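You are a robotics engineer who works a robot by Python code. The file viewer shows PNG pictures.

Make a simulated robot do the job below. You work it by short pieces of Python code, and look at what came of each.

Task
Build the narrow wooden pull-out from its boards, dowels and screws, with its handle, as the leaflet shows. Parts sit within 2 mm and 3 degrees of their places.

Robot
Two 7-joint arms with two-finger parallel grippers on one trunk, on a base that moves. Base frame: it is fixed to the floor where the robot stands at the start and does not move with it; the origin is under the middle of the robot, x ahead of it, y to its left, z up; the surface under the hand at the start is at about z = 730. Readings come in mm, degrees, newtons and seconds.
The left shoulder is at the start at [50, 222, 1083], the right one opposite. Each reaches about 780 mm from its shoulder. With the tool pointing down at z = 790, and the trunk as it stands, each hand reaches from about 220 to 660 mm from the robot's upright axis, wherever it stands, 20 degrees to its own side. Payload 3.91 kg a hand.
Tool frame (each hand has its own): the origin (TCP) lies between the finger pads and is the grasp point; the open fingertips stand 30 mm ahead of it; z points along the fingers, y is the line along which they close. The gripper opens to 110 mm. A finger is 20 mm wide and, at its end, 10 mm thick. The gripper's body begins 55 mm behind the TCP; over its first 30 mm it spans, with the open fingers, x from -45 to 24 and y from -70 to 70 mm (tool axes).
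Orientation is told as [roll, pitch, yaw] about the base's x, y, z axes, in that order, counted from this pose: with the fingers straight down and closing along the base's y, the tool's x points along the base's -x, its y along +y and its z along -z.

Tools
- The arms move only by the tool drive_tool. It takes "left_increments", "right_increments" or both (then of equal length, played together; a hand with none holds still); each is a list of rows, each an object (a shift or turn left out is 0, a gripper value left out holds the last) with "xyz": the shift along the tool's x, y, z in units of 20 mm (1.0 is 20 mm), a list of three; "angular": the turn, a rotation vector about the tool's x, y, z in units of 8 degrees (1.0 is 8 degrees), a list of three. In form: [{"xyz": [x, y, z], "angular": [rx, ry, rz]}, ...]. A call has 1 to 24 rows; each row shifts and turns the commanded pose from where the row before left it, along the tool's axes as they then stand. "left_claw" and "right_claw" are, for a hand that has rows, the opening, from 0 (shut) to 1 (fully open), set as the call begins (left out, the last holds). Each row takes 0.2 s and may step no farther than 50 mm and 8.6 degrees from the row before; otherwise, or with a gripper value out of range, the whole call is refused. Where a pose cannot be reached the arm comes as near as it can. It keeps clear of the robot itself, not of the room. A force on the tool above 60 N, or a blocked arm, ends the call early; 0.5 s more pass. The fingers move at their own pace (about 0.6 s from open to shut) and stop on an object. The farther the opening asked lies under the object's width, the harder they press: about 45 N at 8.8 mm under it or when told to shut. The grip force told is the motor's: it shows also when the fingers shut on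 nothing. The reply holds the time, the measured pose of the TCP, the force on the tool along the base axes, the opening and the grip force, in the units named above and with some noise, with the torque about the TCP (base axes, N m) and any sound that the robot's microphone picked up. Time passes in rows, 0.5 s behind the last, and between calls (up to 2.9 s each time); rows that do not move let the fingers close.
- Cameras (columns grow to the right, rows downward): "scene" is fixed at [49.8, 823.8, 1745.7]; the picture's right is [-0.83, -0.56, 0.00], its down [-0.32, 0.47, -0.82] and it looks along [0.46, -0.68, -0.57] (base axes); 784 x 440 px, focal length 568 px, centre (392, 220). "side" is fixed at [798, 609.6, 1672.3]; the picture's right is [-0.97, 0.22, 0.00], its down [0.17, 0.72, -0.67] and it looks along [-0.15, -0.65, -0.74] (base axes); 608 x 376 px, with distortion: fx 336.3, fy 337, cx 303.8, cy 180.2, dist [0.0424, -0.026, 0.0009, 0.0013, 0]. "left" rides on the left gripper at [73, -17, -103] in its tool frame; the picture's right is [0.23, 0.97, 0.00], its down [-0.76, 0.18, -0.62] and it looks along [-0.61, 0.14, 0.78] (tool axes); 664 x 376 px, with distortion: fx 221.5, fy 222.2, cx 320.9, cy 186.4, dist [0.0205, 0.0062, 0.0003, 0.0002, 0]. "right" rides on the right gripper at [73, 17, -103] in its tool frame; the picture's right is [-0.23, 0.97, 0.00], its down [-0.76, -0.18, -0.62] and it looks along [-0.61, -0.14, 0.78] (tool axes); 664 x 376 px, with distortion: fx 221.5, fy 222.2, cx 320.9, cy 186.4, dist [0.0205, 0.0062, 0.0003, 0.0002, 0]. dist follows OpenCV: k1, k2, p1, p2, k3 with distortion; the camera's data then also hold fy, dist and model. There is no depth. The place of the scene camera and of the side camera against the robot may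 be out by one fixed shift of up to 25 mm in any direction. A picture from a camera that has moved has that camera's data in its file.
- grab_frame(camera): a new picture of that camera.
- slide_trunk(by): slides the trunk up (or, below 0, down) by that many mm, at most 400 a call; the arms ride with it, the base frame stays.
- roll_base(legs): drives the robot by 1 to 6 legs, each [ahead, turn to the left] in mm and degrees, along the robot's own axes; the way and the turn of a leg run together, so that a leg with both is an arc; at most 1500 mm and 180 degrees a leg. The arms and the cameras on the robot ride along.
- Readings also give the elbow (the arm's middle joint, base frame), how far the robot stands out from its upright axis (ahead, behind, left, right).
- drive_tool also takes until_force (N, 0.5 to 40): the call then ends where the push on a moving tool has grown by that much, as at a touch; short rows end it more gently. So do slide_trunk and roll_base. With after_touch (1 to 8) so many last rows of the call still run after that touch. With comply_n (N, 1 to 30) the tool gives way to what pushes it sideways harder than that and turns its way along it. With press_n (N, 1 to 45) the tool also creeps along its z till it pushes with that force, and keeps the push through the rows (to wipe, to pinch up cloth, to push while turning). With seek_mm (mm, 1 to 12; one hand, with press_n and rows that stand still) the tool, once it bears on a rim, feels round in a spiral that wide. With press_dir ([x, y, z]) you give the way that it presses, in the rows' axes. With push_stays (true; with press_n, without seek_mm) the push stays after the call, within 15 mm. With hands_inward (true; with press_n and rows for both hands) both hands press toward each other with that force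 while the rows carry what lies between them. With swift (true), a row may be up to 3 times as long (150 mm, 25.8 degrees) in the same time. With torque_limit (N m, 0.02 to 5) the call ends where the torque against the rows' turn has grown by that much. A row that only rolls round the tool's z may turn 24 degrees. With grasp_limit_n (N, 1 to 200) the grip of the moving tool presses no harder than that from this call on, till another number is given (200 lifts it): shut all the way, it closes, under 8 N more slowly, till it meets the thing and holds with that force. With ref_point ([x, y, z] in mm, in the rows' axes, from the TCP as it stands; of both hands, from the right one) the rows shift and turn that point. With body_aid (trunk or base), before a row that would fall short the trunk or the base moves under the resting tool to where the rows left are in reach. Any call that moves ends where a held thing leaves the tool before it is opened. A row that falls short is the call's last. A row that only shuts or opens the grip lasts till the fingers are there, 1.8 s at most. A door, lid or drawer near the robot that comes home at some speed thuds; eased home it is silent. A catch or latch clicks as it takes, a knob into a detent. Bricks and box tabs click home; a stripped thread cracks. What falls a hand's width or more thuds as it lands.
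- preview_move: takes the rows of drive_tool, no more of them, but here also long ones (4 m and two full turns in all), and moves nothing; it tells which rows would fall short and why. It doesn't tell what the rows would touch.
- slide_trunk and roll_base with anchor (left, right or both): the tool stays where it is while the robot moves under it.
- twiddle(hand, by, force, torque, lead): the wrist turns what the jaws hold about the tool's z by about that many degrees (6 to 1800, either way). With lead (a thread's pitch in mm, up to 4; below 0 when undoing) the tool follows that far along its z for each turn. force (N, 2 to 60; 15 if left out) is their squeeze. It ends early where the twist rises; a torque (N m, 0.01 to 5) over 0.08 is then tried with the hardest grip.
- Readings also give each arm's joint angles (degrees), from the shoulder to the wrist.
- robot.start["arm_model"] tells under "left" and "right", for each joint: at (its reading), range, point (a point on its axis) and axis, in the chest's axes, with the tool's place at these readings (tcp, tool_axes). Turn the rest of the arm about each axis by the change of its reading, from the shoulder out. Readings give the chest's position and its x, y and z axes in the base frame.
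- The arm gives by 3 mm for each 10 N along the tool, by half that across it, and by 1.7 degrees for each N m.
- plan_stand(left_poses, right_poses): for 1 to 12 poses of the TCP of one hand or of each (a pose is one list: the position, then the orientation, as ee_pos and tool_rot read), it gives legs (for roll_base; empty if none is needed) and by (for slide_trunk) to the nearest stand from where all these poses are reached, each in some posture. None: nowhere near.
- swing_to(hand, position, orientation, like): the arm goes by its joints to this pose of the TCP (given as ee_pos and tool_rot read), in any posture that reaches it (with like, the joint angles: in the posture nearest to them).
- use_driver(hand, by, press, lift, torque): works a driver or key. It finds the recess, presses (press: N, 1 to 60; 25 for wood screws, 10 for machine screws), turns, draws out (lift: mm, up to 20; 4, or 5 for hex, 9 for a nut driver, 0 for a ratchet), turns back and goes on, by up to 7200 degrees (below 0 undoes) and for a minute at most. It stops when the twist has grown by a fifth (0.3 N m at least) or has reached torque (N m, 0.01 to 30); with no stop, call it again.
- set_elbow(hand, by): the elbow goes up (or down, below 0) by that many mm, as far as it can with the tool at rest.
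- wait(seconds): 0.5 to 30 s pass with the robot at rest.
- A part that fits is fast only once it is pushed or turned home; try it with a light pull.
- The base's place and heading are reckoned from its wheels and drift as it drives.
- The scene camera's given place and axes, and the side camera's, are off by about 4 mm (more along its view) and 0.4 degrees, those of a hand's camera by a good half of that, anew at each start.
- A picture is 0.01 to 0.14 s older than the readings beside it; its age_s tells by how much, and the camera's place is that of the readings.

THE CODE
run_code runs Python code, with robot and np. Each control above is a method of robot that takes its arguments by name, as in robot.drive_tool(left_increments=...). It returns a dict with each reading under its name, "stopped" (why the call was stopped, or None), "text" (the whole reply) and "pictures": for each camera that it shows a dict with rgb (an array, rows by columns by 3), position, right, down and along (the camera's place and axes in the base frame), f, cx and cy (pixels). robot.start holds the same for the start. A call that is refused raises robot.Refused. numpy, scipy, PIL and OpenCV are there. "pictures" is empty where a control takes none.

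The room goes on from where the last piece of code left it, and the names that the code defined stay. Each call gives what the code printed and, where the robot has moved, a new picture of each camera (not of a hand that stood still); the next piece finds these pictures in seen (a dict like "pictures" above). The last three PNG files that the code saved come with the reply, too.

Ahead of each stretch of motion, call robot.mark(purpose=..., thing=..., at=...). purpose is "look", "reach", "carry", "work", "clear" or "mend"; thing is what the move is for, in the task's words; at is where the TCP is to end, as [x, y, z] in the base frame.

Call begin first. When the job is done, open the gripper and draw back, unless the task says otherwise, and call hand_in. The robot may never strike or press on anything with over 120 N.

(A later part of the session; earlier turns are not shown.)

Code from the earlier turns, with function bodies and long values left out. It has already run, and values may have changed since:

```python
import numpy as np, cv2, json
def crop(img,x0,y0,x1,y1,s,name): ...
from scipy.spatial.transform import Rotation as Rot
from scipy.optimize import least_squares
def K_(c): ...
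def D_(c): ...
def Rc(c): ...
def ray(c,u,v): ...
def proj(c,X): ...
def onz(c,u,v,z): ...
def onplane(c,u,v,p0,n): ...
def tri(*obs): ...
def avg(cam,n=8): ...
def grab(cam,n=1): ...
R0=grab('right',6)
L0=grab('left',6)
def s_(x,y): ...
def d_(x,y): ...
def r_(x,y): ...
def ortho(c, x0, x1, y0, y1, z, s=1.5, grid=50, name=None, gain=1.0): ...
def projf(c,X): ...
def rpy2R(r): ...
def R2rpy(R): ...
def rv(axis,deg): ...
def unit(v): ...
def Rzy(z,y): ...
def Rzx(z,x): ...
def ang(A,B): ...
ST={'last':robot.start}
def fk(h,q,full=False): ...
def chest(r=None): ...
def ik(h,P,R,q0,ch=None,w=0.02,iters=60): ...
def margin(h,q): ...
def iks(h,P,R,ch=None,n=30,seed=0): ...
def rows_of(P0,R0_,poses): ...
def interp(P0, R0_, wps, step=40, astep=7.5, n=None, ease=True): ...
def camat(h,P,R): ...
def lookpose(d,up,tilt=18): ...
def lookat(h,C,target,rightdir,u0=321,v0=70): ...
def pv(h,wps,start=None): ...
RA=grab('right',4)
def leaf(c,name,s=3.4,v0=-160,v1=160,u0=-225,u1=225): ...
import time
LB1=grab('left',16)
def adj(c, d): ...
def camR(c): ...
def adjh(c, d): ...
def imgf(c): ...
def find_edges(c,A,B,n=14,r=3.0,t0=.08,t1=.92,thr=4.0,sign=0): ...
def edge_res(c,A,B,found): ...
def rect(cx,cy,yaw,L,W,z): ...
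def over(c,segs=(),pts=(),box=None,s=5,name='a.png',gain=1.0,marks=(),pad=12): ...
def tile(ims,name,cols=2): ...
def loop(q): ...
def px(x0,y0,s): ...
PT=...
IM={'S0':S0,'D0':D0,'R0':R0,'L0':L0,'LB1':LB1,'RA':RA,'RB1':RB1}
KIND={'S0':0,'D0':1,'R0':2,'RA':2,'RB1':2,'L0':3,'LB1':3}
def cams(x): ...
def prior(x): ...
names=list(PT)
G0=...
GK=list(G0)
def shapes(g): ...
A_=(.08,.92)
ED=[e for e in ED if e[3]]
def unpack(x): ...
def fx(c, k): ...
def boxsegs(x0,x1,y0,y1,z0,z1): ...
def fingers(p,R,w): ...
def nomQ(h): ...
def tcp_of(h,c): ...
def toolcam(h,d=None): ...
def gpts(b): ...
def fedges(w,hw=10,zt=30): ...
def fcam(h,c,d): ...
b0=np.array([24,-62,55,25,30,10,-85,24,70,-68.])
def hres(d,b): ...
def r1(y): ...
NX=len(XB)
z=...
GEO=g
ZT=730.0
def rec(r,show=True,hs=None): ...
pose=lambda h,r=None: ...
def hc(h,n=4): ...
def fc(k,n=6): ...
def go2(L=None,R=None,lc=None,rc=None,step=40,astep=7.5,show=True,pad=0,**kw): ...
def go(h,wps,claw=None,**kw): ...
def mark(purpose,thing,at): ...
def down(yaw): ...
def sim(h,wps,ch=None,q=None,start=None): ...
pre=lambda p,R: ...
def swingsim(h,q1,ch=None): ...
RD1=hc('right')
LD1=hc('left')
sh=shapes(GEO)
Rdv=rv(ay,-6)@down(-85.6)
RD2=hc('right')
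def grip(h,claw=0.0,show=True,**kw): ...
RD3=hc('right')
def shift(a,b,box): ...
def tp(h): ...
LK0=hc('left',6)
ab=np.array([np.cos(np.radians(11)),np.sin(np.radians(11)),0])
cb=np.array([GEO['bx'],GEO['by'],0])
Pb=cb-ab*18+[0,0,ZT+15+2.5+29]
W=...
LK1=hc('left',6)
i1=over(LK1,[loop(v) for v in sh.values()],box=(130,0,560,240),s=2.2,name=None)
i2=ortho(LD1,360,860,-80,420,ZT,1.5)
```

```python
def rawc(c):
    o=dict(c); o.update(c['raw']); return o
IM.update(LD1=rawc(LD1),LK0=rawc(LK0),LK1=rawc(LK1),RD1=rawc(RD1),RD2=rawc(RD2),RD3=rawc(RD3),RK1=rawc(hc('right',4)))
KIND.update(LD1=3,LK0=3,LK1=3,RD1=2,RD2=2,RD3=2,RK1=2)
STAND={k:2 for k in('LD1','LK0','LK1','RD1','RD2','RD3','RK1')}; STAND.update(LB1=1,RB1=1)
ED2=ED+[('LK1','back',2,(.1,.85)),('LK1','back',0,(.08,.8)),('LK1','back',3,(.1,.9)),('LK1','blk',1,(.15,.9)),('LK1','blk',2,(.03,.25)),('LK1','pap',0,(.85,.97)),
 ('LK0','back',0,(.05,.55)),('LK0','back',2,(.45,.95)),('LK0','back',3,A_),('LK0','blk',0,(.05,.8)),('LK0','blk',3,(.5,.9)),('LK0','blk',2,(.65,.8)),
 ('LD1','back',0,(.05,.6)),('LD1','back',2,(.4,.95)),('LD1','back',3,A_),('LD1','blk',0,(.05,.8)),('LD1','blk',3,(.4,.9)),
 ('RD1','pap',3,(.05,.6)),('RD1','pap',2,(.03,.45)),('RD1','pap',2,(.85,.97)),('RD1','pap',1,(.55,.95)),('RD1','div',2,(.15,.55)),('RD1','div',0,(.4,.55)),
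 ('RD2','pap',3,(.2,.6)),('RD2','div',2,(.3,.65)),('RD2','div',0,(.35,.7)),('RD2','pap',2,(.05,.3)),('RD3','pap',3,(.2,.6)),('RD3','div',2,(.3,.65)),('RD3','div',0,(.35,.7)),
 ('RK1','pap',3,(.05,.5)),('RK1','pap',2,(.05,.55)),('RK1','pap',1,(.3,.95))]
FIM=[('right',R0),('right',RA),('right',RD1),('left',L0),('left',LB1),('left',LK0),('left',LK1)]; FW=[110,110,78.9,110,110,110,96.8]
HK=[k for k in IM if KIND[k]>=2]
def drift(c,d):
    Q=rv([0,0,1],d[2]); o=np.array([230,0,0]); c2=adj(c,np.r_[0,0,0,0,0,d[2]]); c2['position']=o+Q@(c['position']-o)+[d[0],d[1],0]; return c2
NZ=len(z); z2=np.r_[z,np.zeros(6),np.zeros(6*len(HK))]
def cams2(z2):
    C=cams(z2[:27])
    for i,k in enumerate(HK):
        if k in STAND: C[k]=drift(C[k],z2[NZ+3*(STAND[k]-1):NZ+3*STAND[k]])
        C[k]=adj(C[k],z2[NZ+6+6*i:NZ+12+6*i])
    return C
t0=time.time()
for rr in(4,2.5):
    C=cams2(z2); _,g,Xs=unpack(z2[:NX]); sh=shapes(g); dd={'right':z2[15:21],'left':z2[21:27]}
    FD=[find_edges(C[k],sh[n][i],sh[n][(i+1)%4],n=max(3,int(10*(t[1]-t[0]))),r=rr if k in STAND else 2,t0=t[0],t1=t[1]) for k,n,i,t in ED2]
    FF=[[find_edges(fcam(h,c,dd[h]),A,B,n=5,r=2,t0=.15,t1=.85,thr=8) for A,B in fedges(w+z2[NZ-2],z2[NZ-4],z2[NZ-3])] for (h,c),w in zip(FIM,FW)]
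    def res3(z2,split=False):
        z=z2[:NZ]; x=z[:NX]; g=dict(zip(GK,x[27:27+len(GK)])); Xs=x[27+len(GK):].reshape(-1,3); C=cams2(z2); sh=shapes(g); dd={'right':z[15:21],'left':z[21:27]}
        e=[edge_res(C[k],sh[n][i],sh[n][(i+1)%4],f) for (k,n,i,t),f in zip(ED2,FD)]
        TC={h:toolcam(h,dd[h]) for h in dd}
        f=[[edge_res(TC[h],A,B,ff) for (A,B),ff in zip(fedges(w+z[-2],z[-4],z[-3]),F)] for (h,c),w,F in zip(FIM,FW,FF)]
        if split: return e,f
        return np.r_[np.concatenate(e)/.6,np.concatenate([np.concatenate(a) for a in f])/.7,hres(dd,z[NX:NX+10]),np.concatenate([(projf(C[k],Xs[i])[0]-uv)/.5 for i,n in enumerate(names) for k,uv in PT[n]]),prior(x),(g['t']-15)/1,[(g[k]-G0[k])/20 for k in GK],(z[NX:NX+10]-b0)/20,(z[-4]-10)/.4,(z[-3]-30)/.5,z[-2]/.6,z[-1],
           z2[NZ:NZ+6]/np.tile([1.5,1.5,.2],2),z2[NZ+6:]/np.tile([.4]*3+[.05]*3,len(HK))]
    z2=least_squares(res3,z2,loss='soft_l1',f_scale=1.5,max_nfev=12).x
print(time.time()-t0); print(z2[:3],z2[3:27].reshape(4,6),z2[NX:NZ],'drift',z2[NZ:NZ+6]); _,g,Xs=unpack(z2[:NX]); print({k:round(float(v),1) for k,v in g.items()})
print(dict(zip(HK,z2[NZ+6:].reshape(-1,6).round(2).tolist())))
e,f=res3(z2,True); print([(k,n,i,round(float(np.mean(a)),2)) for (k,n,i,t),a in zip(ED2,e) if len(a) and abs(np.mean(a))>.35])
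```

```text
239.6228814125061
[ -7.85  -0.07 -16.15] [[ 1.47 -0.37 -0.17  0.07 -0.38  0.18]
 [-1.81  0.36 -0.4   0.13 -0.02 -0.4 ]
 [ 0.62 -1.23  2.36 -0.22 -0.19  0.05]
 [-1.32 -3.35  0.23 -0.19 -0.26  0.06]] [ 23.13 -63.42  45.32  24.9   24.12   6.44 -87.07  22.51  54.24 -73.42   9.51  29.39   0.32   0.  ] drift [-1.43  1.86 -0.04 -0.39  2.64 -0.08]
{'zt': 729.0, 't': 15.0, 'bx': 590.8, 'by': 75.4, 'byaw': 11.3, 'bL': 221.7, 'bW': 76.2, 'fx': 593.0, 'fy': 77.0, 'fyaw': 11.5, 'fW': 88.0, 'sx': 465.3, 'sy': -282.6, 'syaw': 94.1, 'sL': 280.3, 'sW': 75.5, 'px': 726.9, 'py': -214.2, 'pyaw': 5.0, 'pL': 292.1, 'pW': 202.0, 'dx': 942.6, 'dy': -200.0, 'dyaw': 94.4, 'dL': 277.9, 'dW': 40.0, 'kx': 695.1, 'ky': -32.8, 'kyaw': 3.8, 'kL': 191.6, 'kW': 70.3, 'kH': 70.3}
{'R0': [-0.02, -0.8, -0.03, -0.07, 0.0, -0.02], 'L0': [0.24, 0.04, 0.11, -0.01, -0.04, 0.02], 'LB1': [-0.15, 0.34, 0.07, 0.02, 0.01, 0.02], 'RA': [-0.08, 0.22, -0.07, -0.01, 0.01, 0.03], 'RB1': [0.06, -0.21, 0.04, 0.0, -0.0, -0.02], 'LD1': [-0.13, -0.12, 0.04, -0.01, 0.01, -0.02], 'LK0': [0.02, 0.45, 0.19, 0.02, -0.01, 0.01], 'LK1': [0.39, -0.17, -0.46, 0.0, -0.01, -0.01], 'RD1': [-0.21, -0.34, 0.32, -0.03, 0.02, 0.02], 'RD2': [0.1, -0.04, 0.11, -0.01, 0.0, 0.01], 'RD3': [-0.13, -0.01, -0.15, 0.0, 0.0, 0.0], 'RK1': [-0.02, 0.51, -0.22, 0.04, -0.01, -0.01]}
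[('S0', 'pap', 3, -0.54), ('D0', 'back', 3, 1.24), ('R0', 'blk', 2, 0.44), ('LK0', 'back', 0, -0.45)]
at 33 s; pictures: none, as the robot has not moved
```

```python
XB=z2[:NX].copy(); HC={'right':XB[15:21].copy(),'left':XB[21:27].copy()}; GEO=g; PTX=dict(zip(names,Xs)); ZT=729.0; DR=np.array([-0.4,2.6,0])
def rehc(c):
    o=adjh(rawc(c),HC[c['h']]); return o
ab=np.array([np.cos(np.radians(11.3)),np.sin(np.radians(11.3)),0]); cb=np.array([GEO['bx'],GEO['by'],0])-DR
Pb=cb-ab*16+[0,0,ZT+15+2.5+29.5]
go('left',[(Pb,down(11.3))],step=22)
grip('left'); LK2=hc('left',4)
Pk=np.array([497,272,0])-unit([1,.077,0])*16+[0,0,Pb[2]-15]
mark('carry','back board',Pk)
p,R=tp('left')
if 70<ST['last']['left_grip_width']<80:
    go('left',[(p+[0,3,22],R),((p+Pk)/2+[0,0,40],down(8)),(Pk+[0,0,22],down(4.4)),(Pk+[0,0,5],down(4.4))],step=30)
LK3=hc('left',4)
```

```text
t=34.0 stopped=None
  L p=[577.2  70.  776.4] rpy=[ 0.1  0.2 11.1] F=[0.6, -0.2, 0.2] T=[0.0, -0.01, -0.03] w=96.8 g=0.0 q=[89, 12, -112, 109, 81, -69, 98] el=[547, 336, 1068]
  | stops so far: 1
  err left [-1.69 -0.36 -0.39] 0.3
t=35.0 stopped=None
  L p=[577.1  70.  775.7] rpy=[ 0.   0.1 10.9] F=[0.4, 0.6, -0.7] T=[-0.07, 0.07, -0.03] w=74.2 g=45.1 q=[89, 12, -112, 109, 81, -69, 98] el=[546, 340, 1069]
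  | stops so far: 1
t=37.6 stopped=None
  L p=[479.1 271.2 766.5] rpy=[ 0.  -0.4  4.9] F=[-0.3, -0.1, -1.7] T=[0.02, 0.01, 0.01] w=74.2 g=45.2 q=[91, 60, -125, 137, 64, -67, 75] el=[370, 512, 1073]
  | stops so far: 1
  err left [ 1.9  -0.47 -0.55] 0.63
at 38 s; pictures: scene, left, side
```

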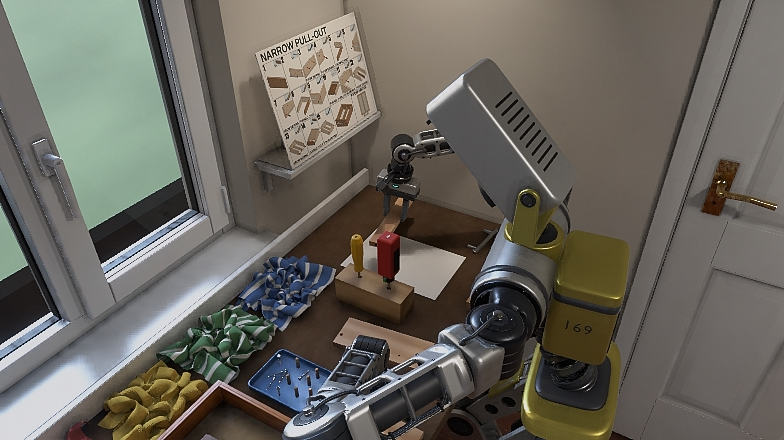

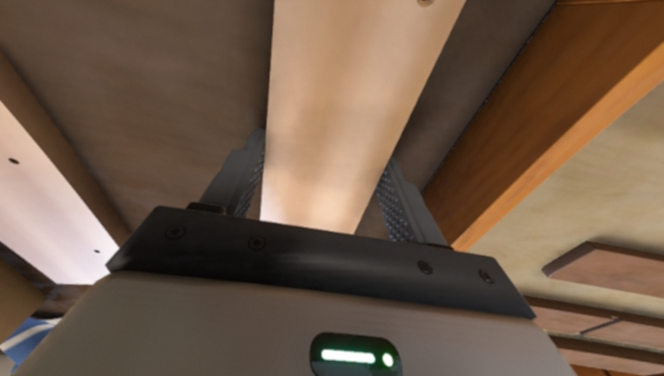

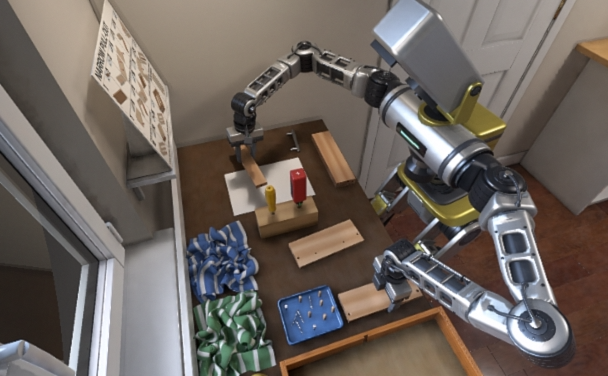

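```python
p,R=tp('left')
go('left',[(np.array([p[0],p[1],Pk[2]-1.5]),R)],step=4,until_force=3)
Sx=fc('scene',4); Dx=fc('side',6)
mark('clear','back board',Pk+[0,0,40])
grip('left',0.9)
BACKPARK=tp('left')
Pf=cb-ab*55+[0,0,ZT+2+29.5]
mark('reach','front board',Pf)
go('left',[(Pk+[0,0,45],down(5)),(cb-ab*95+[0,0,850],down(11.3))],claw=0.97)
LF1=hc('left',6); print(tp('left')[0]); rec(robot.wait(seconds=.5),False); print(tp('left')[0])
over(LF1,[loop(rect(cb[0],cb[1],11.3,221,88,ZT+15))],box=(150,0,500,240),s=3.5,name='a.png')
```

```text
t=38.8 stopped=stopped in row 2 (left hand): the force on the tool changed by as much as was asked; the commanded pose now lies on the row's line, as far along as the tool got
  L p=[480.1 270.9 761.5] rpy=[-0.1 -0.2  4.9] F=[0.2, -0.7, -1.7] T=[-0.02, -0.02, -0.04] w=74.2 g=44.8 q=[90, 60, -125, 137, 63, -67, 75] el=[372, 511, 1071]
  | stops so far: 1 | stopped in row 2 (left hand): the force on the tool changed by as much as was asked; the commanded pose now lies on the row's line, as far along as the tool got
  err left [-1.    0.32 -1.99] 0.21
t=39.3 stopped=None
  L p=[480.2 270.9 761.5] rpy=[-0.1 -0.2  4.9] F=[-0.2, -0.3, 0.4] T=[-0.03, 0.01, 0.01] w=99.5 g=0.1 q=[90, 60, -125, 137, 63, -67, 75] el=[372, 511, 1071]
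  | stops so far: 1
t=41.4 stopped=None
  L p=[496.4  52.3 850.5] rpy=[ 0.1  0.2 11.1] F=[0.0, -0.4, -0.6] T=[-0.02, 0.03, -0.02] w=106.5 g=0.0 q=[94, 11, -102, 127, 86, -79, 115] el=[549, 333, 1096]
  | stops so far: 1
  err left [ 1.69  1.93 -0.49] 0.34
[496.39  52.27 850.49]
[496.18  51.64 851.42]
at 42 s; pictures: scene, left, side, a.png
```

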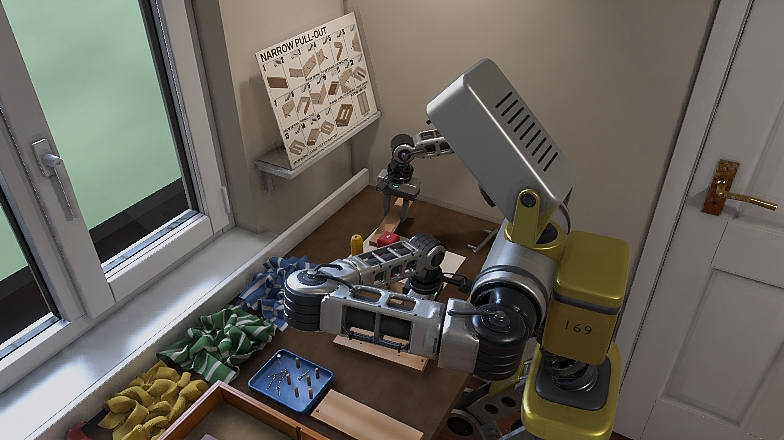

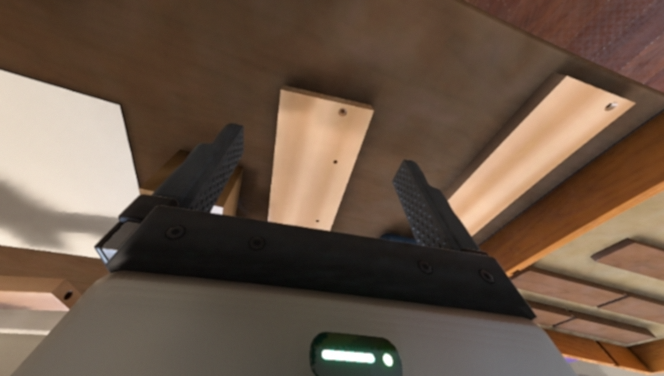

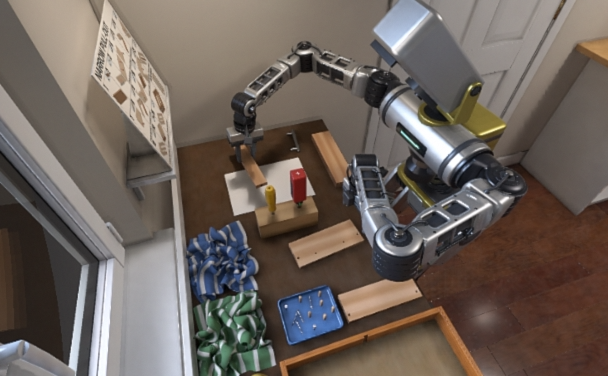

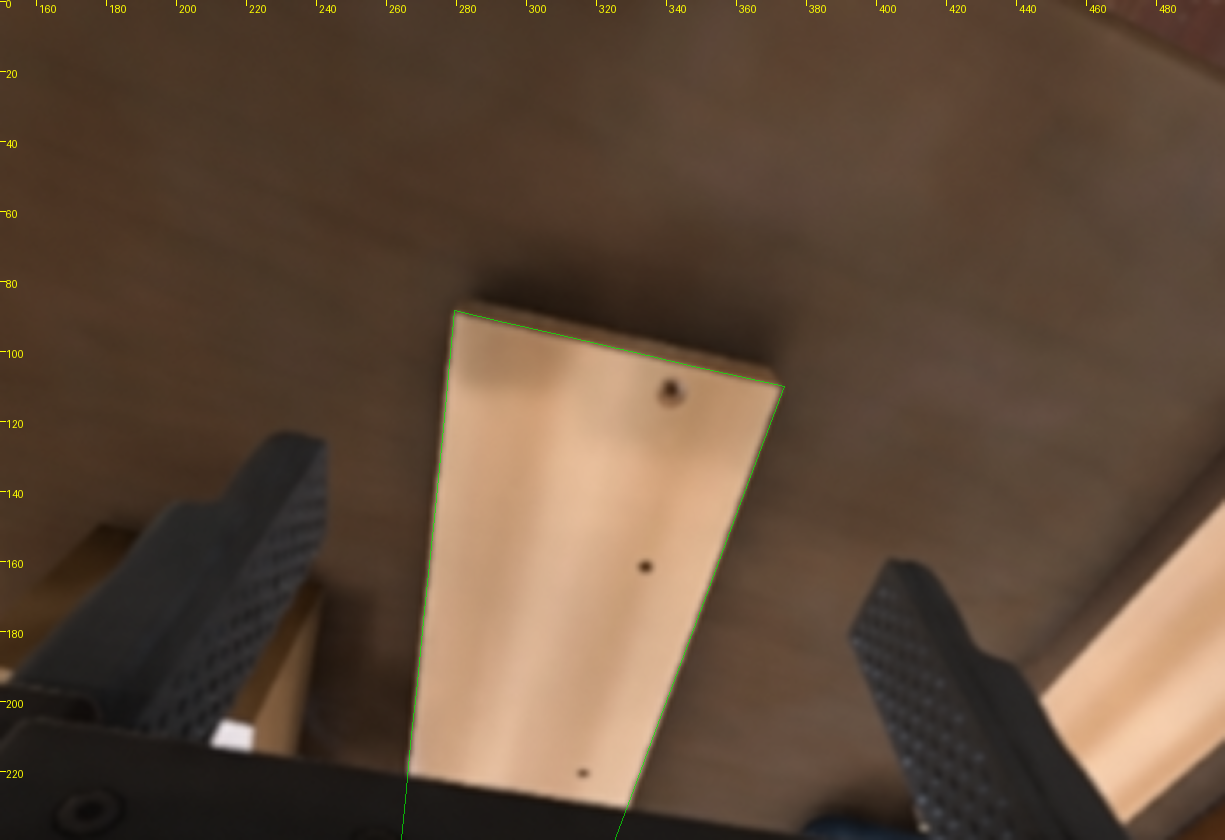

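```python
def blob(c,u,v,r=4,dark=True,it=3):
    im=imgf(c).mean(2)
    for _ in range(it):
        x0,y0=int(round(u))-r-2,int(round(v))-r-2; P=im[max(y0,0):y0+2*r+5,max(x0,0):x0+2*r+5]; yy,xx=np.mgrid[max(y0,0):max(y0,0)+P.shape[0],max(x0,0):max(x0,0)+P.shape[1]]
        d=np.hypot(xx-u,yy-v); ring=(d>r)&(d<=r+2)
        A=np.c_[np.ones(ring.sum()),xx[ring]-u,yy[ring]-v]; co=np.linalg.lstsq(A,P[ring],rcond=None)[0]; bg=co[0]+co[1]*(xx-u)+co[2]*(yy-v)
        w=(bg-P) if dark else (P-bg); w=np.where(d<=r,w,0); w=np.clip(w-0.25*w.max(),0,None)
        u,v=(w*xx).sum()/w.sum(),(w*yy).sum()/w.sum()
    return np.array([u,v])
def fitmodel(model,x0,sig,obs,rs=(4,2.5,2),n=10,verbose=True,extra=None,thr=4):
    # model(x)-> dict name:(A,B); obs: list of (cam,name,(t0,t1)[,sign])
    x=np.array(x0,float); sig=np.array(sig,float)
    for rr in rs:
        E=model(x); F=[find_edges(o[0],*E[o[1]],n=n,r=rr,t0=o[2][0],t1=o[2][1],thr=thr,sign=o[3] if len(o)>3 else 0) for o in obs]
        def f(x):
            E=model(x); return np.r_[np.concatenate([edge_res(o[0],*E[o[1]],ff) for o,ff in zip(obs,F)])/.5,(x-x0)/sig,extra(x) if extra else []]
        s=least_squares(f,x,loss='soft_l1',f_scale=1.5); x=s.x
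    E=model(x)
    if verbose: print('fit',x.round(2),[(o[1],len(ff),round(float(np.mean(edge_res(o[0],*E[o[1]],ff))),2),round(float(np.std(edge_res(o[0],*E[o[1]],ff))),2)) if ff else (o[1],0) for o,ff in zip(obs,F)])
    return x
def rectE(q): return {i:(q[i],q[(i+1)%4]) for i in range(4)}
LF1=hc('left',6)
xf=fitmodel(lambda x:rectE(rect(x[0],x[1],x[2],221,x[3],ZT+15)),[cb[0],cb[1],11.3,88],[5,5,2,5],[(LF1,0,(.3,.95)),(LF1,2,(.05,.7)),(LF1,1,A_)])
af=np.array([np.cos(np.radians(xf[2])),np.sin(np.radians(xf[2])),0]); bf=np.array([-af[1],af[0],0]); cf=np.array([xf[0],xf[1],ZT+15])
for uv,rr in(((341,111),6),((334,161),4),((316,220),3)):
    b=blob(LF1,*uv,rr); X=onz(LF1,*b,ZT+15); print(b,'u',(X-cf)@af,'w',(X-cf)@bf+xf[3]/2)
tile([over(LF1,box=(20,265,100,320),s=9,name=None),over(LF1,box=(325,95,365,170),s=8,name=None)],'a.png')
```

```text
fit [591.36  72.74  11.47  88.28] [(0, 10, 0.01, 0.09), (2, 10, 0.01, 0.13), (1, 10, 0.0, 0.08)]
[342.05 111.35] u -103.02197770854319 w 59.41719349727191
[334.9  161.44] u -47.99460997839753 w 66.81177014006644
[316.97 220.56] u 48.90872097728633 w 66.6994139691657
at 42 s; pictures: a.png
```

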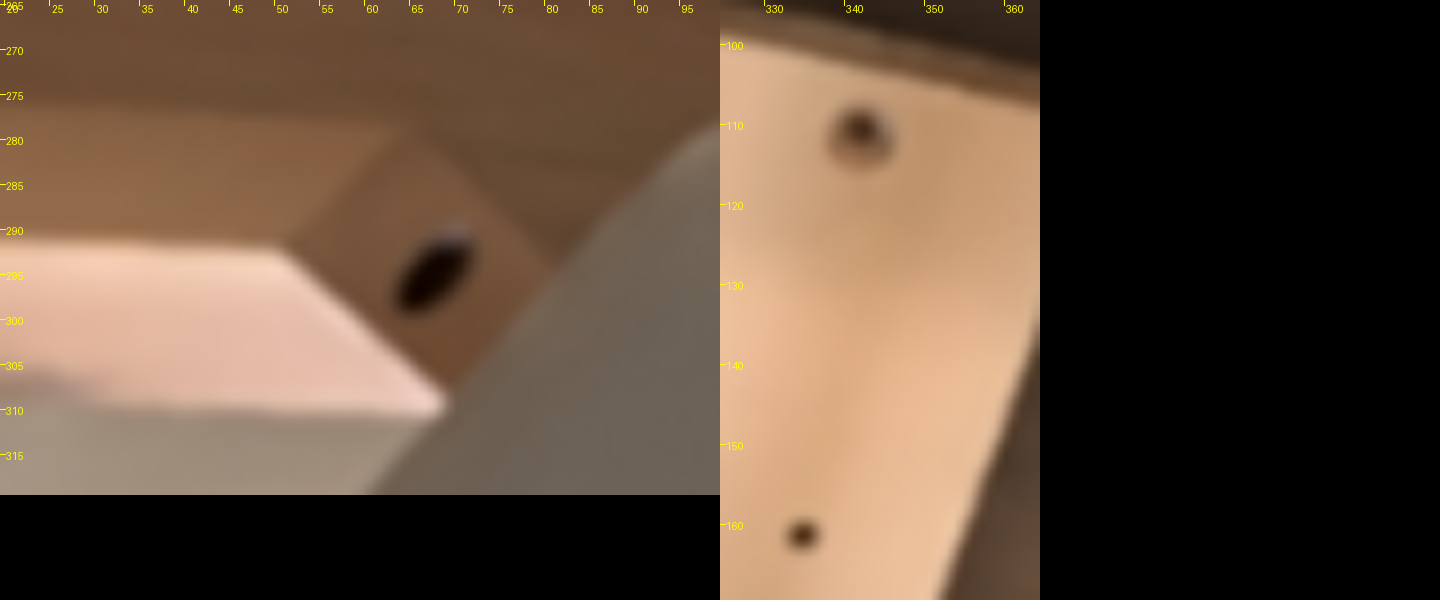

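```python
Pf=cf-af*48; Pf[2]=ZT+2+29.5
Rpk=down(-175.6)@rv([1,0,0],0)
Rcur=tp('right')[1]; tilt_local=down(-85.6).T@Rdv
Rpk=down(-175.6)@Rot.from_rotvec(Rot.from_matrix(tilt_local).as_rotvec()*0.5).as_matrix()
Pdk=np.array([795,-385,ZT+35.5])
WR=[(np.array([795,-350,820.]),down(-140)),(Pdk+[0,0,20],Rpk),(Pdk+[0,0,4],Rpk)]
print(pv('right',WR)); sim('right',WR)
WL=[(Pf+[-3,0,30],down(11.4)),(Pf,down(11.4))]; print(pv('left',WL))
```

```text
every row is in reach
  sim right q [  84.   69. -107.   76.  -90.   69.   15.] err 0.0 minmargin 39 elbow [ 534. -442. 1064.] y -446.0 -440.0 zmin 1064.0
every row is in reach
at 42 s; pictures: scene, side
```

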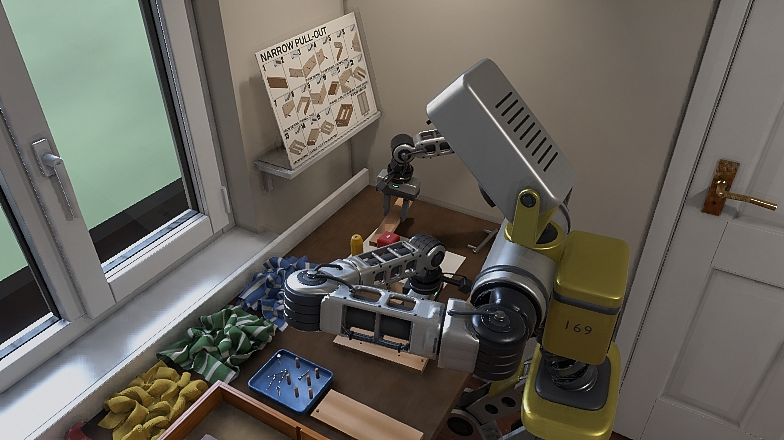

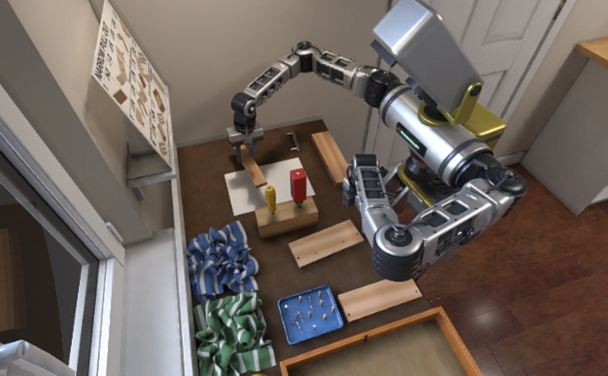

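```python
WR[-1]=(Pdk+[0,0,6],Rpk)
mark('carry','divider board',Pdk)
go2(L=WL,R=WR,step=30)
p,R=tp('right'); go('right',[(p+[0,0,-9],R)],step=4.5,until_force=3)
mark('reach','front board',Pf)
r=rec(robot.drive_tool(left_increments=[{'xyz':[0,0,0]}],right_increments=[{'xyz':[0,0,0]}],left_claw=0,right_claw=0.55))
RP1=hc('right',4); LF2=hc('left',4)
```

```text
t=45.2 stopped=None
  L p=[544.3  65.  761. ] rpy=[ 0.  -0.3 11.4] F=[-1.9, 1.3, 4.4] T=[-0.24, 0.04, -0.06] w=106.4 g=0.0 q=[84, 12, -112, 114, 74, -72, 105] el=[541, 338, 1048]
  R p=[ 792.9 -385.3  771.6] rpy=[   3.2    0.2 -175.5] F=[-0.6, 0.1, -1.3] T=[0.01, 0.01, -0.01] w=39.7 g=44.8 q=[82, 70, -104, 77, -91, 69, 16] el=[532, -442, 1062]
  | stops so far: 1
  err left [ 0.05 -1.76 -0.46] 0.28
  err right [ 2.09  0.3  -1.05] 0.3
t=46.3 stopped=stopped in row 2 (right hand): the force on the tool changed by as much as was asked; the commanded pose now lies on the row's line, as far along as the tool got
  R p=[ 795.6 -385.   766. ] rpy=[   3.2    0.1 -175.5] F=[-0.6, -0.1, -0.2] T=[-0.01, -0.01, -0.01] w=39.5 g=44.4 q=[81, 69, -104, 76, -91, 69, 15] el=[529, -441, 1061]
  | stops so far: 1 | stopped in row 2 (right hand): the force on the tool changed by as much as was asked; the commanded pose now lies on the row's line, as far along as the tool got
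  err right [-2.67 -0.3  -3.4 ] 0.09
t=47.2 stopped=None
  L p=[544.8  66.  760.8] rpy=[-0.1 -0.3 11.3] F=[0.2, -0.2, 0.5] T=[-0.06, -0.01, 0.01] w=86.4 g=45.1 q=[84, 12, -112, 114, 74, -72, 105] el=[541, 338, 1046]
  R p=[ 795.6 -385.   766.1] rpy=[   3.1    0.1 -175.5] F=[0.0, -0.1, -0.7] T=[-0.01, -0.02, -0.01] w=60.5 g=0.1 q=[81, 69, -104, 76, -91, 69, 15] el=[529, -441, 1061]
  | stops so far: 1
at 47 s; pictures: scene, right, left, side
```

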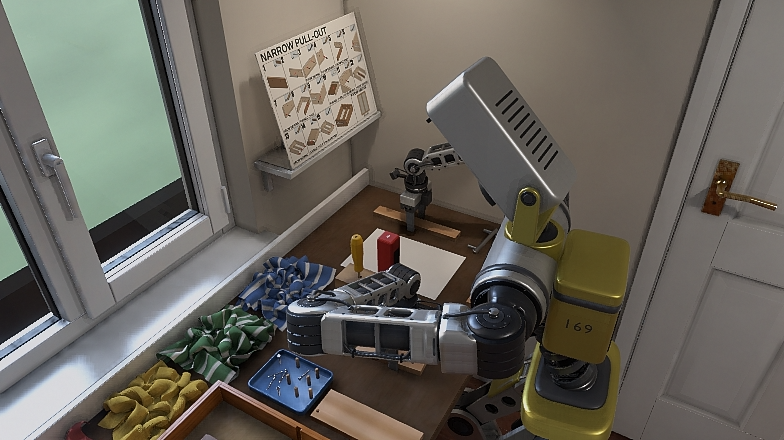

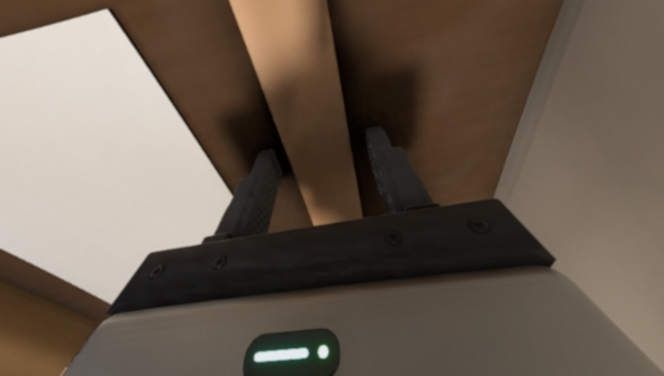

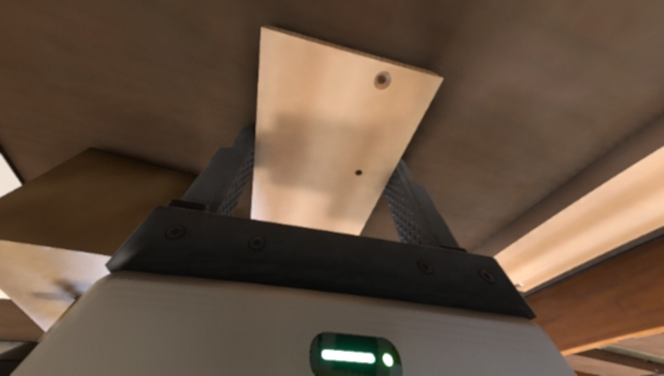

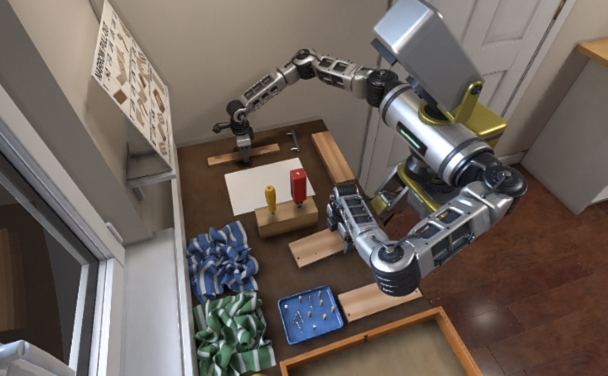

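```python
CMD={}
def interp2(P0,R0_,wps,step,astep,n=None):
    ps=interp(P0,R0_,wps,step,astep,n=n)
    a=ps[-2] if len(ps)>1 else (P0,R0_); b=ps[-1]; d=Rot.from_matrix(a[1].T@b[1]).as_rotvec()
    return ps[:-1]+[(a[0]+(b[0]-a[0])*.75,a[1]@Rot.from_rotvec(d*.75).as_matrix()),b]
def cmd(h):
    if h not in CMD: CMD[h]=tp(h)
    return CMD[h]
def go2(L=None,R=None,lc=None,rc=None,step=40,astep=7.5,show=True,pad=0,ease=True,**kw):
    W={h:w for h,w in(('left',L),('right',R)) if w is not None}; S={h:cmd(h) for h in W}
    n=max(len(interp(*S[h],W[h],step,astep)) for h in W)
    rows={h:rows_of(*S[h],(interp2 if ease else interp)(*S[h],W[h],step,astep,n=n))+[{'xyz':[0,0,0]}]*pad for h in W}; n+=pad+(1 if ease else 0)
    k=int(np.ceil(n/np.ceil(n/24))); 
    for i in range(0,n,k):
        a={h+'_increments':rows[h][i:i+k] for h in W}
        if lc is not None: a['left_claw']=lc
        if rc is not None: a['right_claw']=rc
        r=robot.drive_tool(**a,**kw); last=i+k>=n or r['stopped']
        rec(r,show and bool(last),list(W))
        if r['stopped']: break
    for h in W:
        if r['stopped'] or 'press_n' in kw or 'comply_n' in kw or 'short' in r['text']: CMD.pop(h,None)
        else: CMD[h]=(np.array(W[h][-1][0],float),W[h][-1][1])
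        if show: p,Rr=tp(h); print('  err',h,W[h][-1][0]-p,round(ang(Rr,W[h][-1][1]),2))
    return r
def settle(s=.5,show=False,hs=None): return rec(robot.wait(seconds=s),show,hs)
def Tm(p,R): T=np.eye(4); T[:3,:3]=R; T[:3,3]=p; return T
def inv(T): return np.linalg.inv(T)
def pr(T): return T[:3,3].copy(),T[:3,:3].copy()
def app(T,X): return np.array(X,float)@T[:3,:3].T+T[:3,3]
def dT(d): return Tm(d[:3],Rot.from_rotvec(np.radians(d[3:6])).as_matrix())
# drawer frame: X=u (width), Y=w (up in use), Z=v (front inner face 0 -> back). Front occupies Z -15..0
FW_,FH=220.,87.6
def frontE(T,z=-15): 
    q=app(T,[[110,0,z],[-110,0,z],[-110,FH,z],[110,FH,z]]); return rectE(q)
Xa=np.cross(bf,[0,0,-1.]); print('X axis',Xa)
TF=Tm(cf-bf*FH/2+[0,0,-15],np.stack([Xa,bf,[0,0,-1.]],1))
x=fitmodel(lambda d:frontE(TF@dT(d)),np.zeros(6),[3,3,.7,.3,.3,2],[(LF2,0,(.05,.5)),(LF2,2,(.5,.95)),(LF2,3,A_)])
TF=TF@dT(x); G_L=inv(Tm(*LF2['tcp']))@TF; print(G_L)
for uv,rr in(((381,80),9),((359,173),4)):
    b=blob(LF2,*uv,rr); print(app(inv(TF),onplane(LF2,*b,app(TF,[0,0,-15]),TF[:3,2])))
# hand-over
Rh=rv(af,-90)@TF[:3,:3]; Th=Tm([0,0,0],Rh); Th[:3,3]=np.array([575,165,985.])-Rh@np.array([0,FH/2,-7.5])
TLh=Th@inv(G_L); 
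G_R=inv(Tm([0,FH/2,-13+29.5],Rzx([0,0,-1],[1,0,0]))); TRh=Th@inv(G_R); print(TLh,TRh)
pl,Rl=tp('left'); pr_,Rr_=tp('right')
WL=[(pl+[0,5,40],Rl),(pl*.5+TLh[:3,3]*.5+[0,10,10],rv(af,-35)@Rl),pr(TLh)]
TRa=TRh@Tm([0,0,-55],np.eye(3))
WR=[(pr_+[-5,5,45],Rr_),(np.array([640,-270,900.]),down(-100)),(np.array([545,-100,950.]),rv(af,35)@down(-25)),pr(TRa),pr(TRh)]
print(pv('left',WL)); sim('left',WL); print(pv('right',WR)); sim('right',WR)
```

```text
X axis [-0.98 -0.2  -0.  ]
fit [-0.22  2.31  0.01  0.01 -0.14  0.69] [(0, 10, 0.01, 0.09), (2, 10, 0.01, 0.08), (3, 10, 0.0, 0.05)]
[[  1.    -0.01   0.   -47.18]
 [  0.01   1.     0.   -43.95]
 [ -0.    -0.     1.    32.13]
 [  0.     0.     0.     1.  ]]
[102.51  58.38 -15.  ]
[ 47.88  66.27 -15.  ]
[[ -0.98   0.     0.2  523.39]
 [ -0.2   -0.    -0.98 179.33]
 [ -0.    -1.     0.   984.65]
 [  0.     0.     0.     1.  ]] [[ -0.98  -0.01  -0.2  579.83]
 [ -0.2   -0.     0.98 141.49]
 [ -0.01   1.    -0.   985.01]
 [  0.     0.     0.     1.  ]]
every row is in reach
  sim left q [ 14.  76. -32. 132. 162. -41.  -6.] err 0.0 minmargin 2 elbow [ 244.  523. 1010.] y 344.0 533.0 zmin 1010.0
right hand would fall short: row 3, 4, 5 (row 3: joint 4 at its end (1 is at the shoulder); short by 55.0 mm and 21.0 degrees; the last pose is in reach with the trunk moved by -100.0 mm; with body_aid the robot looks for a place from which the rows are in reach)
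  sim right q [  62.   41.  -80.  122.  -39.   12. -165.] err 9.8 minmargin 2 elbow [ 600. -333.  976.] y -489.0 -333.0 zmin 974.0
at 47 s; pictures: scene, side
```

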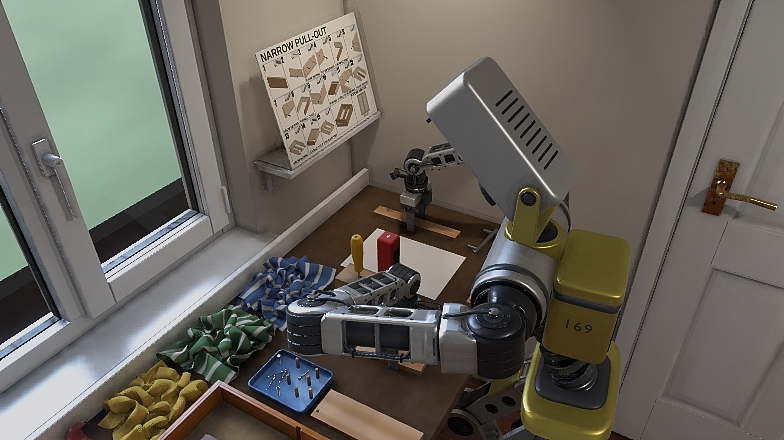

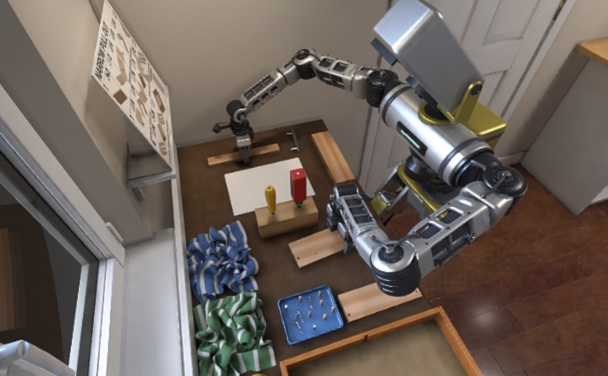

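```python
def loc(x,y,z):
    cp,cR=chest(); p=cR@np.array([x,y,0.])+cp; p[2]=z; return p
def slerp(A,B,s): return A@Rot.from_rotvec(Rot.from_matrix(A.T@B).as_rotvec()*s).as_matrix()
G_R=inv(Tm([0,FH/2,-13+29.5],Rzx([0,0,-1],[1,0,0])))
for yaw in(11.4,0,-10):
    bfh=rv([0,0,1],yaw)@[0,1,0]
    Rh=Rzx(-bfh,[0,0,1]); Th=Tm(loc(410,40,1090)-Rh@np.array([0,FH/2,-7.5]),Rh)
    TLh=Th@inv(G_L); TRh=Th@inv(G_R); TRa=TRh@Tm([0,0,-50],np.eye(3))
    WL=[(pl+[0,8,45],Rl),(np.array([590,130,950.]),slerp(Rl,TLh[:3,:3],.3)),pr(TLh)]
    WR=[(pr_+[-5,5,50],Rr_),(np.array([720,-230,1000.]),down(-95)),(np.array([690,-60,1070.]),slerp(down(-85),TRh[:3,:3],.6)),pr(TRa),pr(TRh)]
    print(yaw,TLh[:3,3],TRh[:3,3]); print(pv('left',WL)); sim('left',WL); print(pv('right',WR)); sim('right',WR)
```

```text
11.4 [ 651.62  154.78 1137.67] [ 660.97  107.27 1090.  ]
every row is in reach
  sim left q [ 81.  57. -68. 111. 162. -40. 114.] err 0.0 minmargin 2 elbow [ 389.  507. 1065.] y 345.0 507.0 zmin 1060.0
every row is in reach
  sim right q [ 76.  45. -72. 112. -28.  27. -66.] err 0.0 minmargin 12 elbow [ 611. -349. 1039.] y -456.0 -349.0 zmin 1035.0
0 [ 656.45  155.22 1137.67] [ 656.23  106.8  1090.  ]
every row is in reach
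  sim left q [ 78.  50. -63. 100. 162. -56. 113.] err 0.0 minmargin 2 elbow [ 421.  488. 1051.] y 345.0 488.0 zmin 1051.0
every row is in reach
  sim right q [ 83.  49. -81. 122. -42.   9. -50.] err 0.0 minmargin 12 elbow [ 604. -366. 1063.] y -456.0 -366.0 zmin 1045.0
-10 [ 660.69  154.81 1137.67] [ 652.06  107.16 1090.  ]
every row is in reach
  sim left q [ 77.  43. -61.  90. 162. -70. 112.] err 0.0 minmargin 2 elbow [ 451.  467. 1043.] y 345.0 467.0 zmin 1043.0
every row is in reach
  sim right q [ 119.   45. -121.  129.  -55.  -22.  -23.] err 0.0 minmargin 9 elbow [ 594. -352. 1185.] y -456.0 -352.0 zmin 1070.0
at 47 s; pictures: scene, side
```

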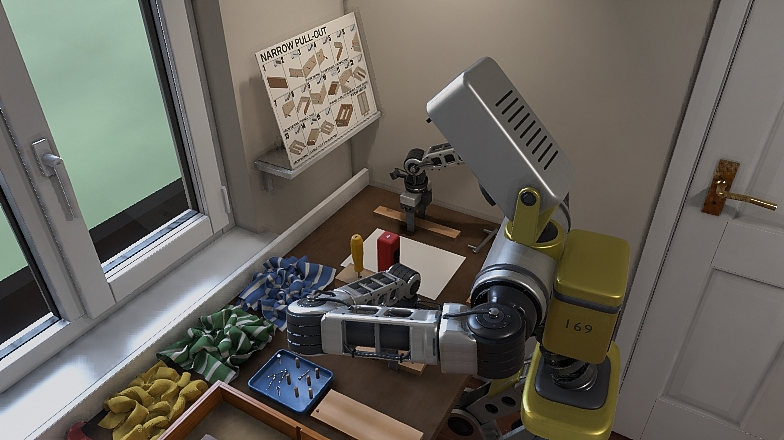

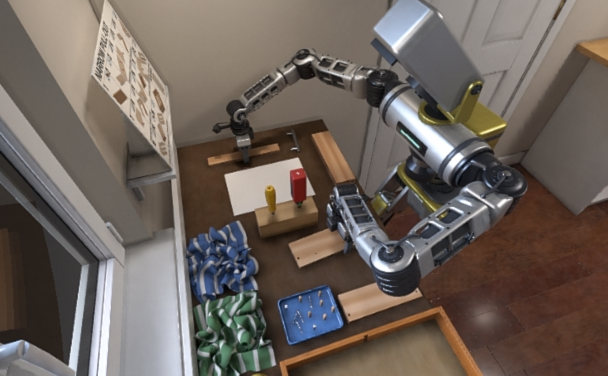

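```python
bfh=rv([0,0,1],13)@[0,1,0]
Rh=Rzx(-bfh,[0,0,1]); Th=Tm(loc(420,45,1090)-Rh@np.array([0,FH/2,-7.5]),Rh)
TLh=Th@inv(G_L); TRh=Th@inv(G_R); TRa=TRh@Tm([0,0,-45],np.eye(3))
WL=[(pl+[0,8,45],Rl),(np.array([590,140,950.]),slerp(Rl,TLh[:3,:3],.3)),pr(TLh)]
WR=[(pr_+[5,5,45],Rr_),(np.array([795,-210,990.]),down(-100)),(np.array([740,-40,1075.]),slerp(down(-85),TRh[:3,:3],.55)),pr(TRa)]
sim('right',WR); t1,t2=pv('left',WL),pv('right',WR); print(t1,t2)
if 'short' not in t1+t2:
    CMD.clear(); mark('carry','front board',TLh[:3,3])
    go2(L=WL,R=WR,step=40)
    rec(robot.drive_tool(right_increments=[{'xyz':[0,0,0]}],right_claw=1.0),False)
    RH1=hc('right',6); LH1=hc('left',4)
    TF=Tm(*LH1['tcp'])@G_L
    over(RH1,[np.array(v) for v in frontE(TF,0).values()],box=(150,0,520,240),s=3.5,name='a.png')
```

```text
sim right q [ 69.  48. -62. 108. -30.  39. -65.] err 0.0 minmargin 15 elbow [ 597. -364. 1017.] y -442.0 -364.0 zmin 1017.0
every row is in reach every row is in reach
t=53.8 stopped=None
  L p=[ 660.2  160.5 1137.2] rpy=[ 72.6  89.3 175.6] F=[-0.1, -0.8, -2.9] T=[0.03, 0.01, 0.02] w=86.4 g=44.9 q=[65, 52, -48, 109, 144, -45, 127] el=[398, 491, 1018]
  R p=[ 680.4   69.  1090.6] rpy=[-162.5   89.7  120.3] F=[0.1, -0.1, -0.2] T=[0.0, 0.0, 0.01] w=60.5 g=0.0 q=[68, 48, -62, 109, -30, 38, -65] el=[594, -365, 1016]
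  | stops so far: 1
  err left [-0.52  1.09  0.46] 0.22
  err right [ 0.12  1.55 -0.56] 0.4
at 55 s; pictures: scene, right, left, side, a.png
```

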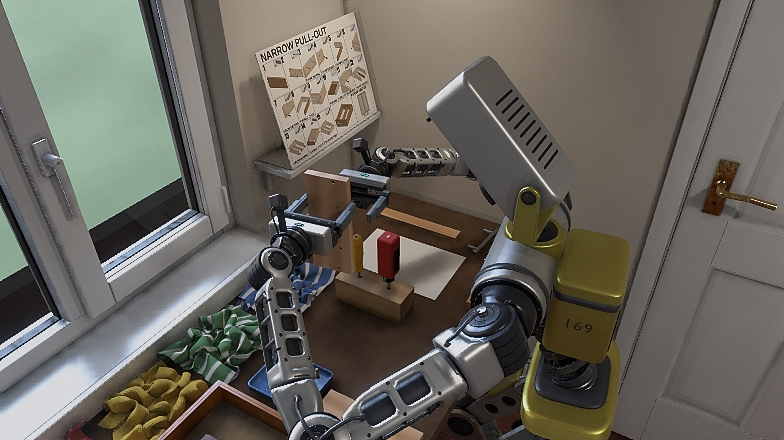

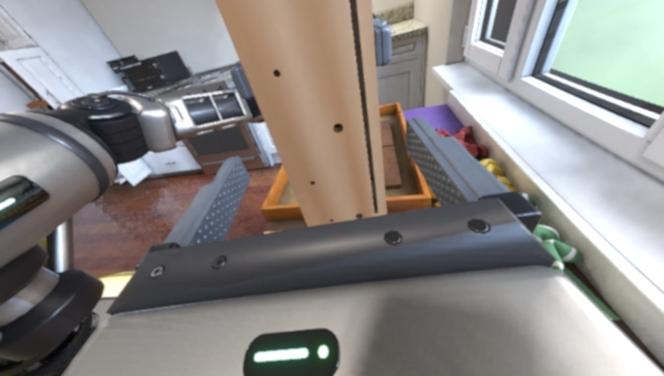

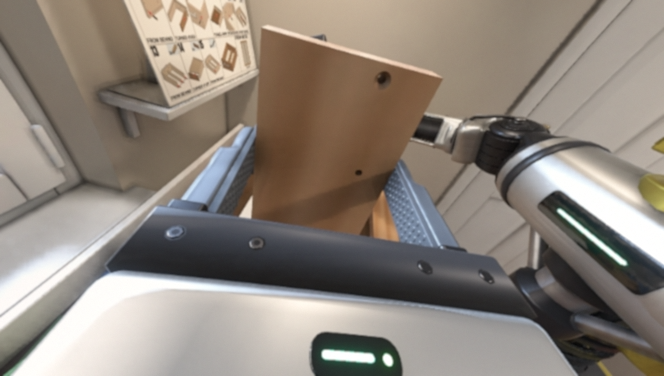

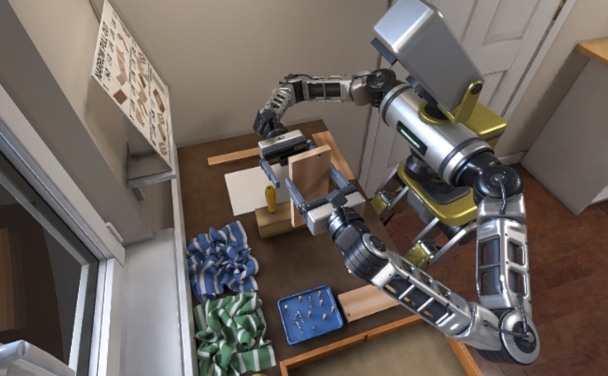

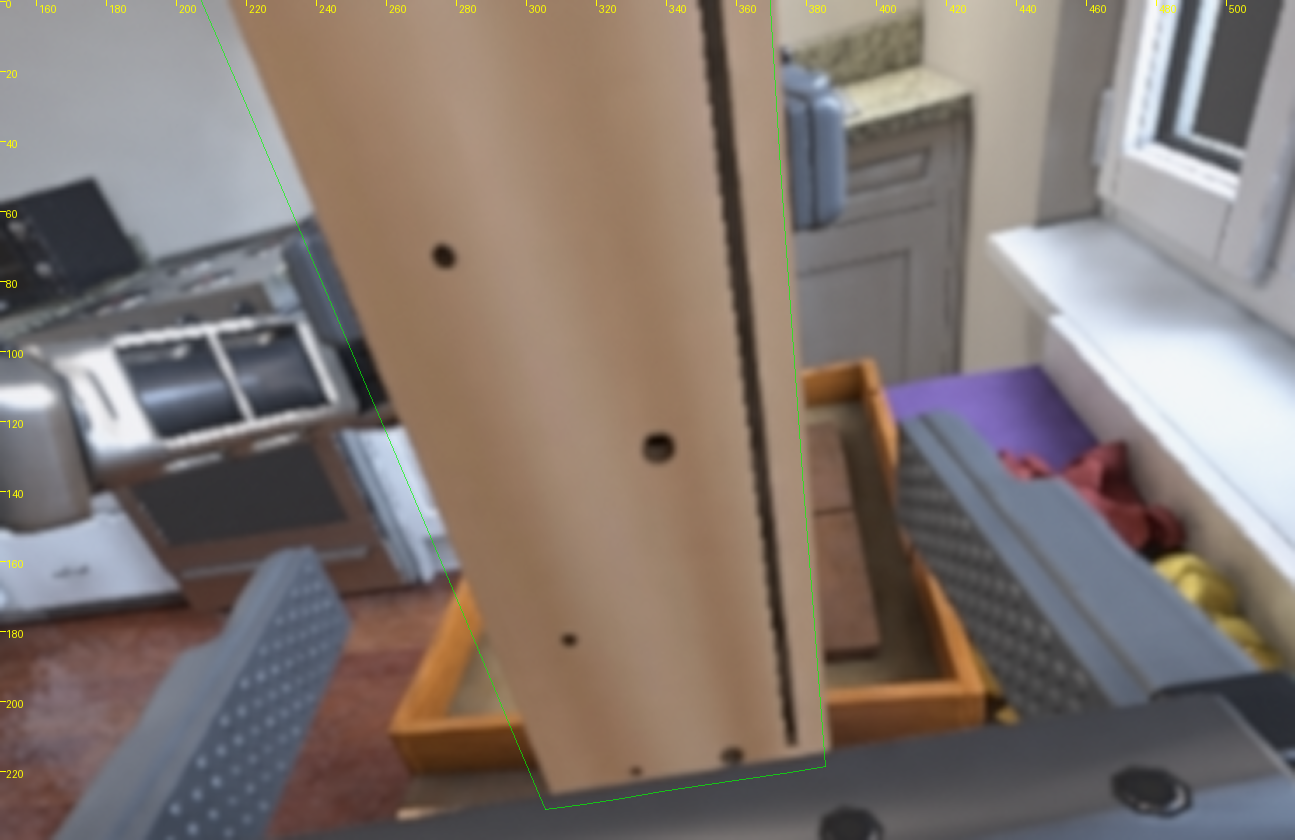

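```python
TFl=TF.copy()
def frontE2(T,z=0): return frontE(T,z)
T1=TF@dT([1,0,-8,0,0,0])
hb=[blob(RH1,*uv,r) for uv,r in(((276,73),5),((312,182),3),((337,128),6),((359,215),4),((331,220),2))]
ex=lambda d:np.r_[(projf(RH1,app(T1@dT(d),[[48,66.3,0],[-48,66.3,0]]))-np.array(hb[:2])).ravel()/.3]
x=fitmodel(lambda d:frontE(T1@dT(d),0),np.zeros(6),[8,8,10,2,2,2],[(RH1,0,(.2,.95)),(RH1,2,(.05,.8))],rs=(7,4,2),extra=ex)
T2=T1@dT(x); D=inv(TFl)@T2; print('R view in L-derived frame',D[:3,3],np.degrees(Rot.from_matrix(D[:3,:3]).as_rotvec()), 'centre',app(inv(TFl),app(T2,[0,44,0])))
for b in hb: print(app(inv(T2),onplane(RH1,*b,T2[:3,3],T2[:3,2])))
print(RH1['tcp'][0],LH1['tcp'][0],ST['last']['left_ee_pos'],ST['last']['right_ee_pos'])
x=fitmodel(lambda d:frontE(TFl@dT(d)),np.zeros(6),[3,3,5,1,1,2],[(LH1,0,(.05,.45)),(LH1,2,(.55,.95)),(LH1,3,A_)])
Sx=fc('scene');Dx=fc('side')
def boardsegs(T,lo,hi): return [app(T,s) for s in boxsegs(lo[0],hi[0],lo[1],hi[1],lo[2],hi[2])]
tile([over(c,boardsegs(Tm(DR,np.eye(3))@TFl,(-110,0,-15),(110,FH,0)),s=7,name=None) for c in(Sx,Dx)],'a.png')
```

```text
fit [ -1.5   -1.19 -13.87  18.09  -5.9   -1.29] [(0, 4, 0.32, 1.17), (2, 9, 0.32, 0.21)]
R view in L-derived frame [ -0.5   -1.19 -21.87] [18.09 -5.9  -1.29] centre [-0.24 40.62 -8.18]
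[48.71 68.69  0.  ]
[-50.62  67.04  -0.  ]
[-3.68 33.28 -0.  ]
[-127.83   24.06   -0.  ]
[-115.41   58.36   -0.  ]
[ 680.64   69.19 1090.63] [ 660.22  160.42 1137.17] [660.9, 160.6, 1137.1] [680.3, 68.9, 1090.2]
fit [-0.27 -0.07 -0.32  0.53 -0.25  0.11] [(0, 9, 0.25, 0.81), (2, 10, -0.0, 0.26), (3, 10, 0.0, 0.13)]
at 55 s; pictures: a.png
```

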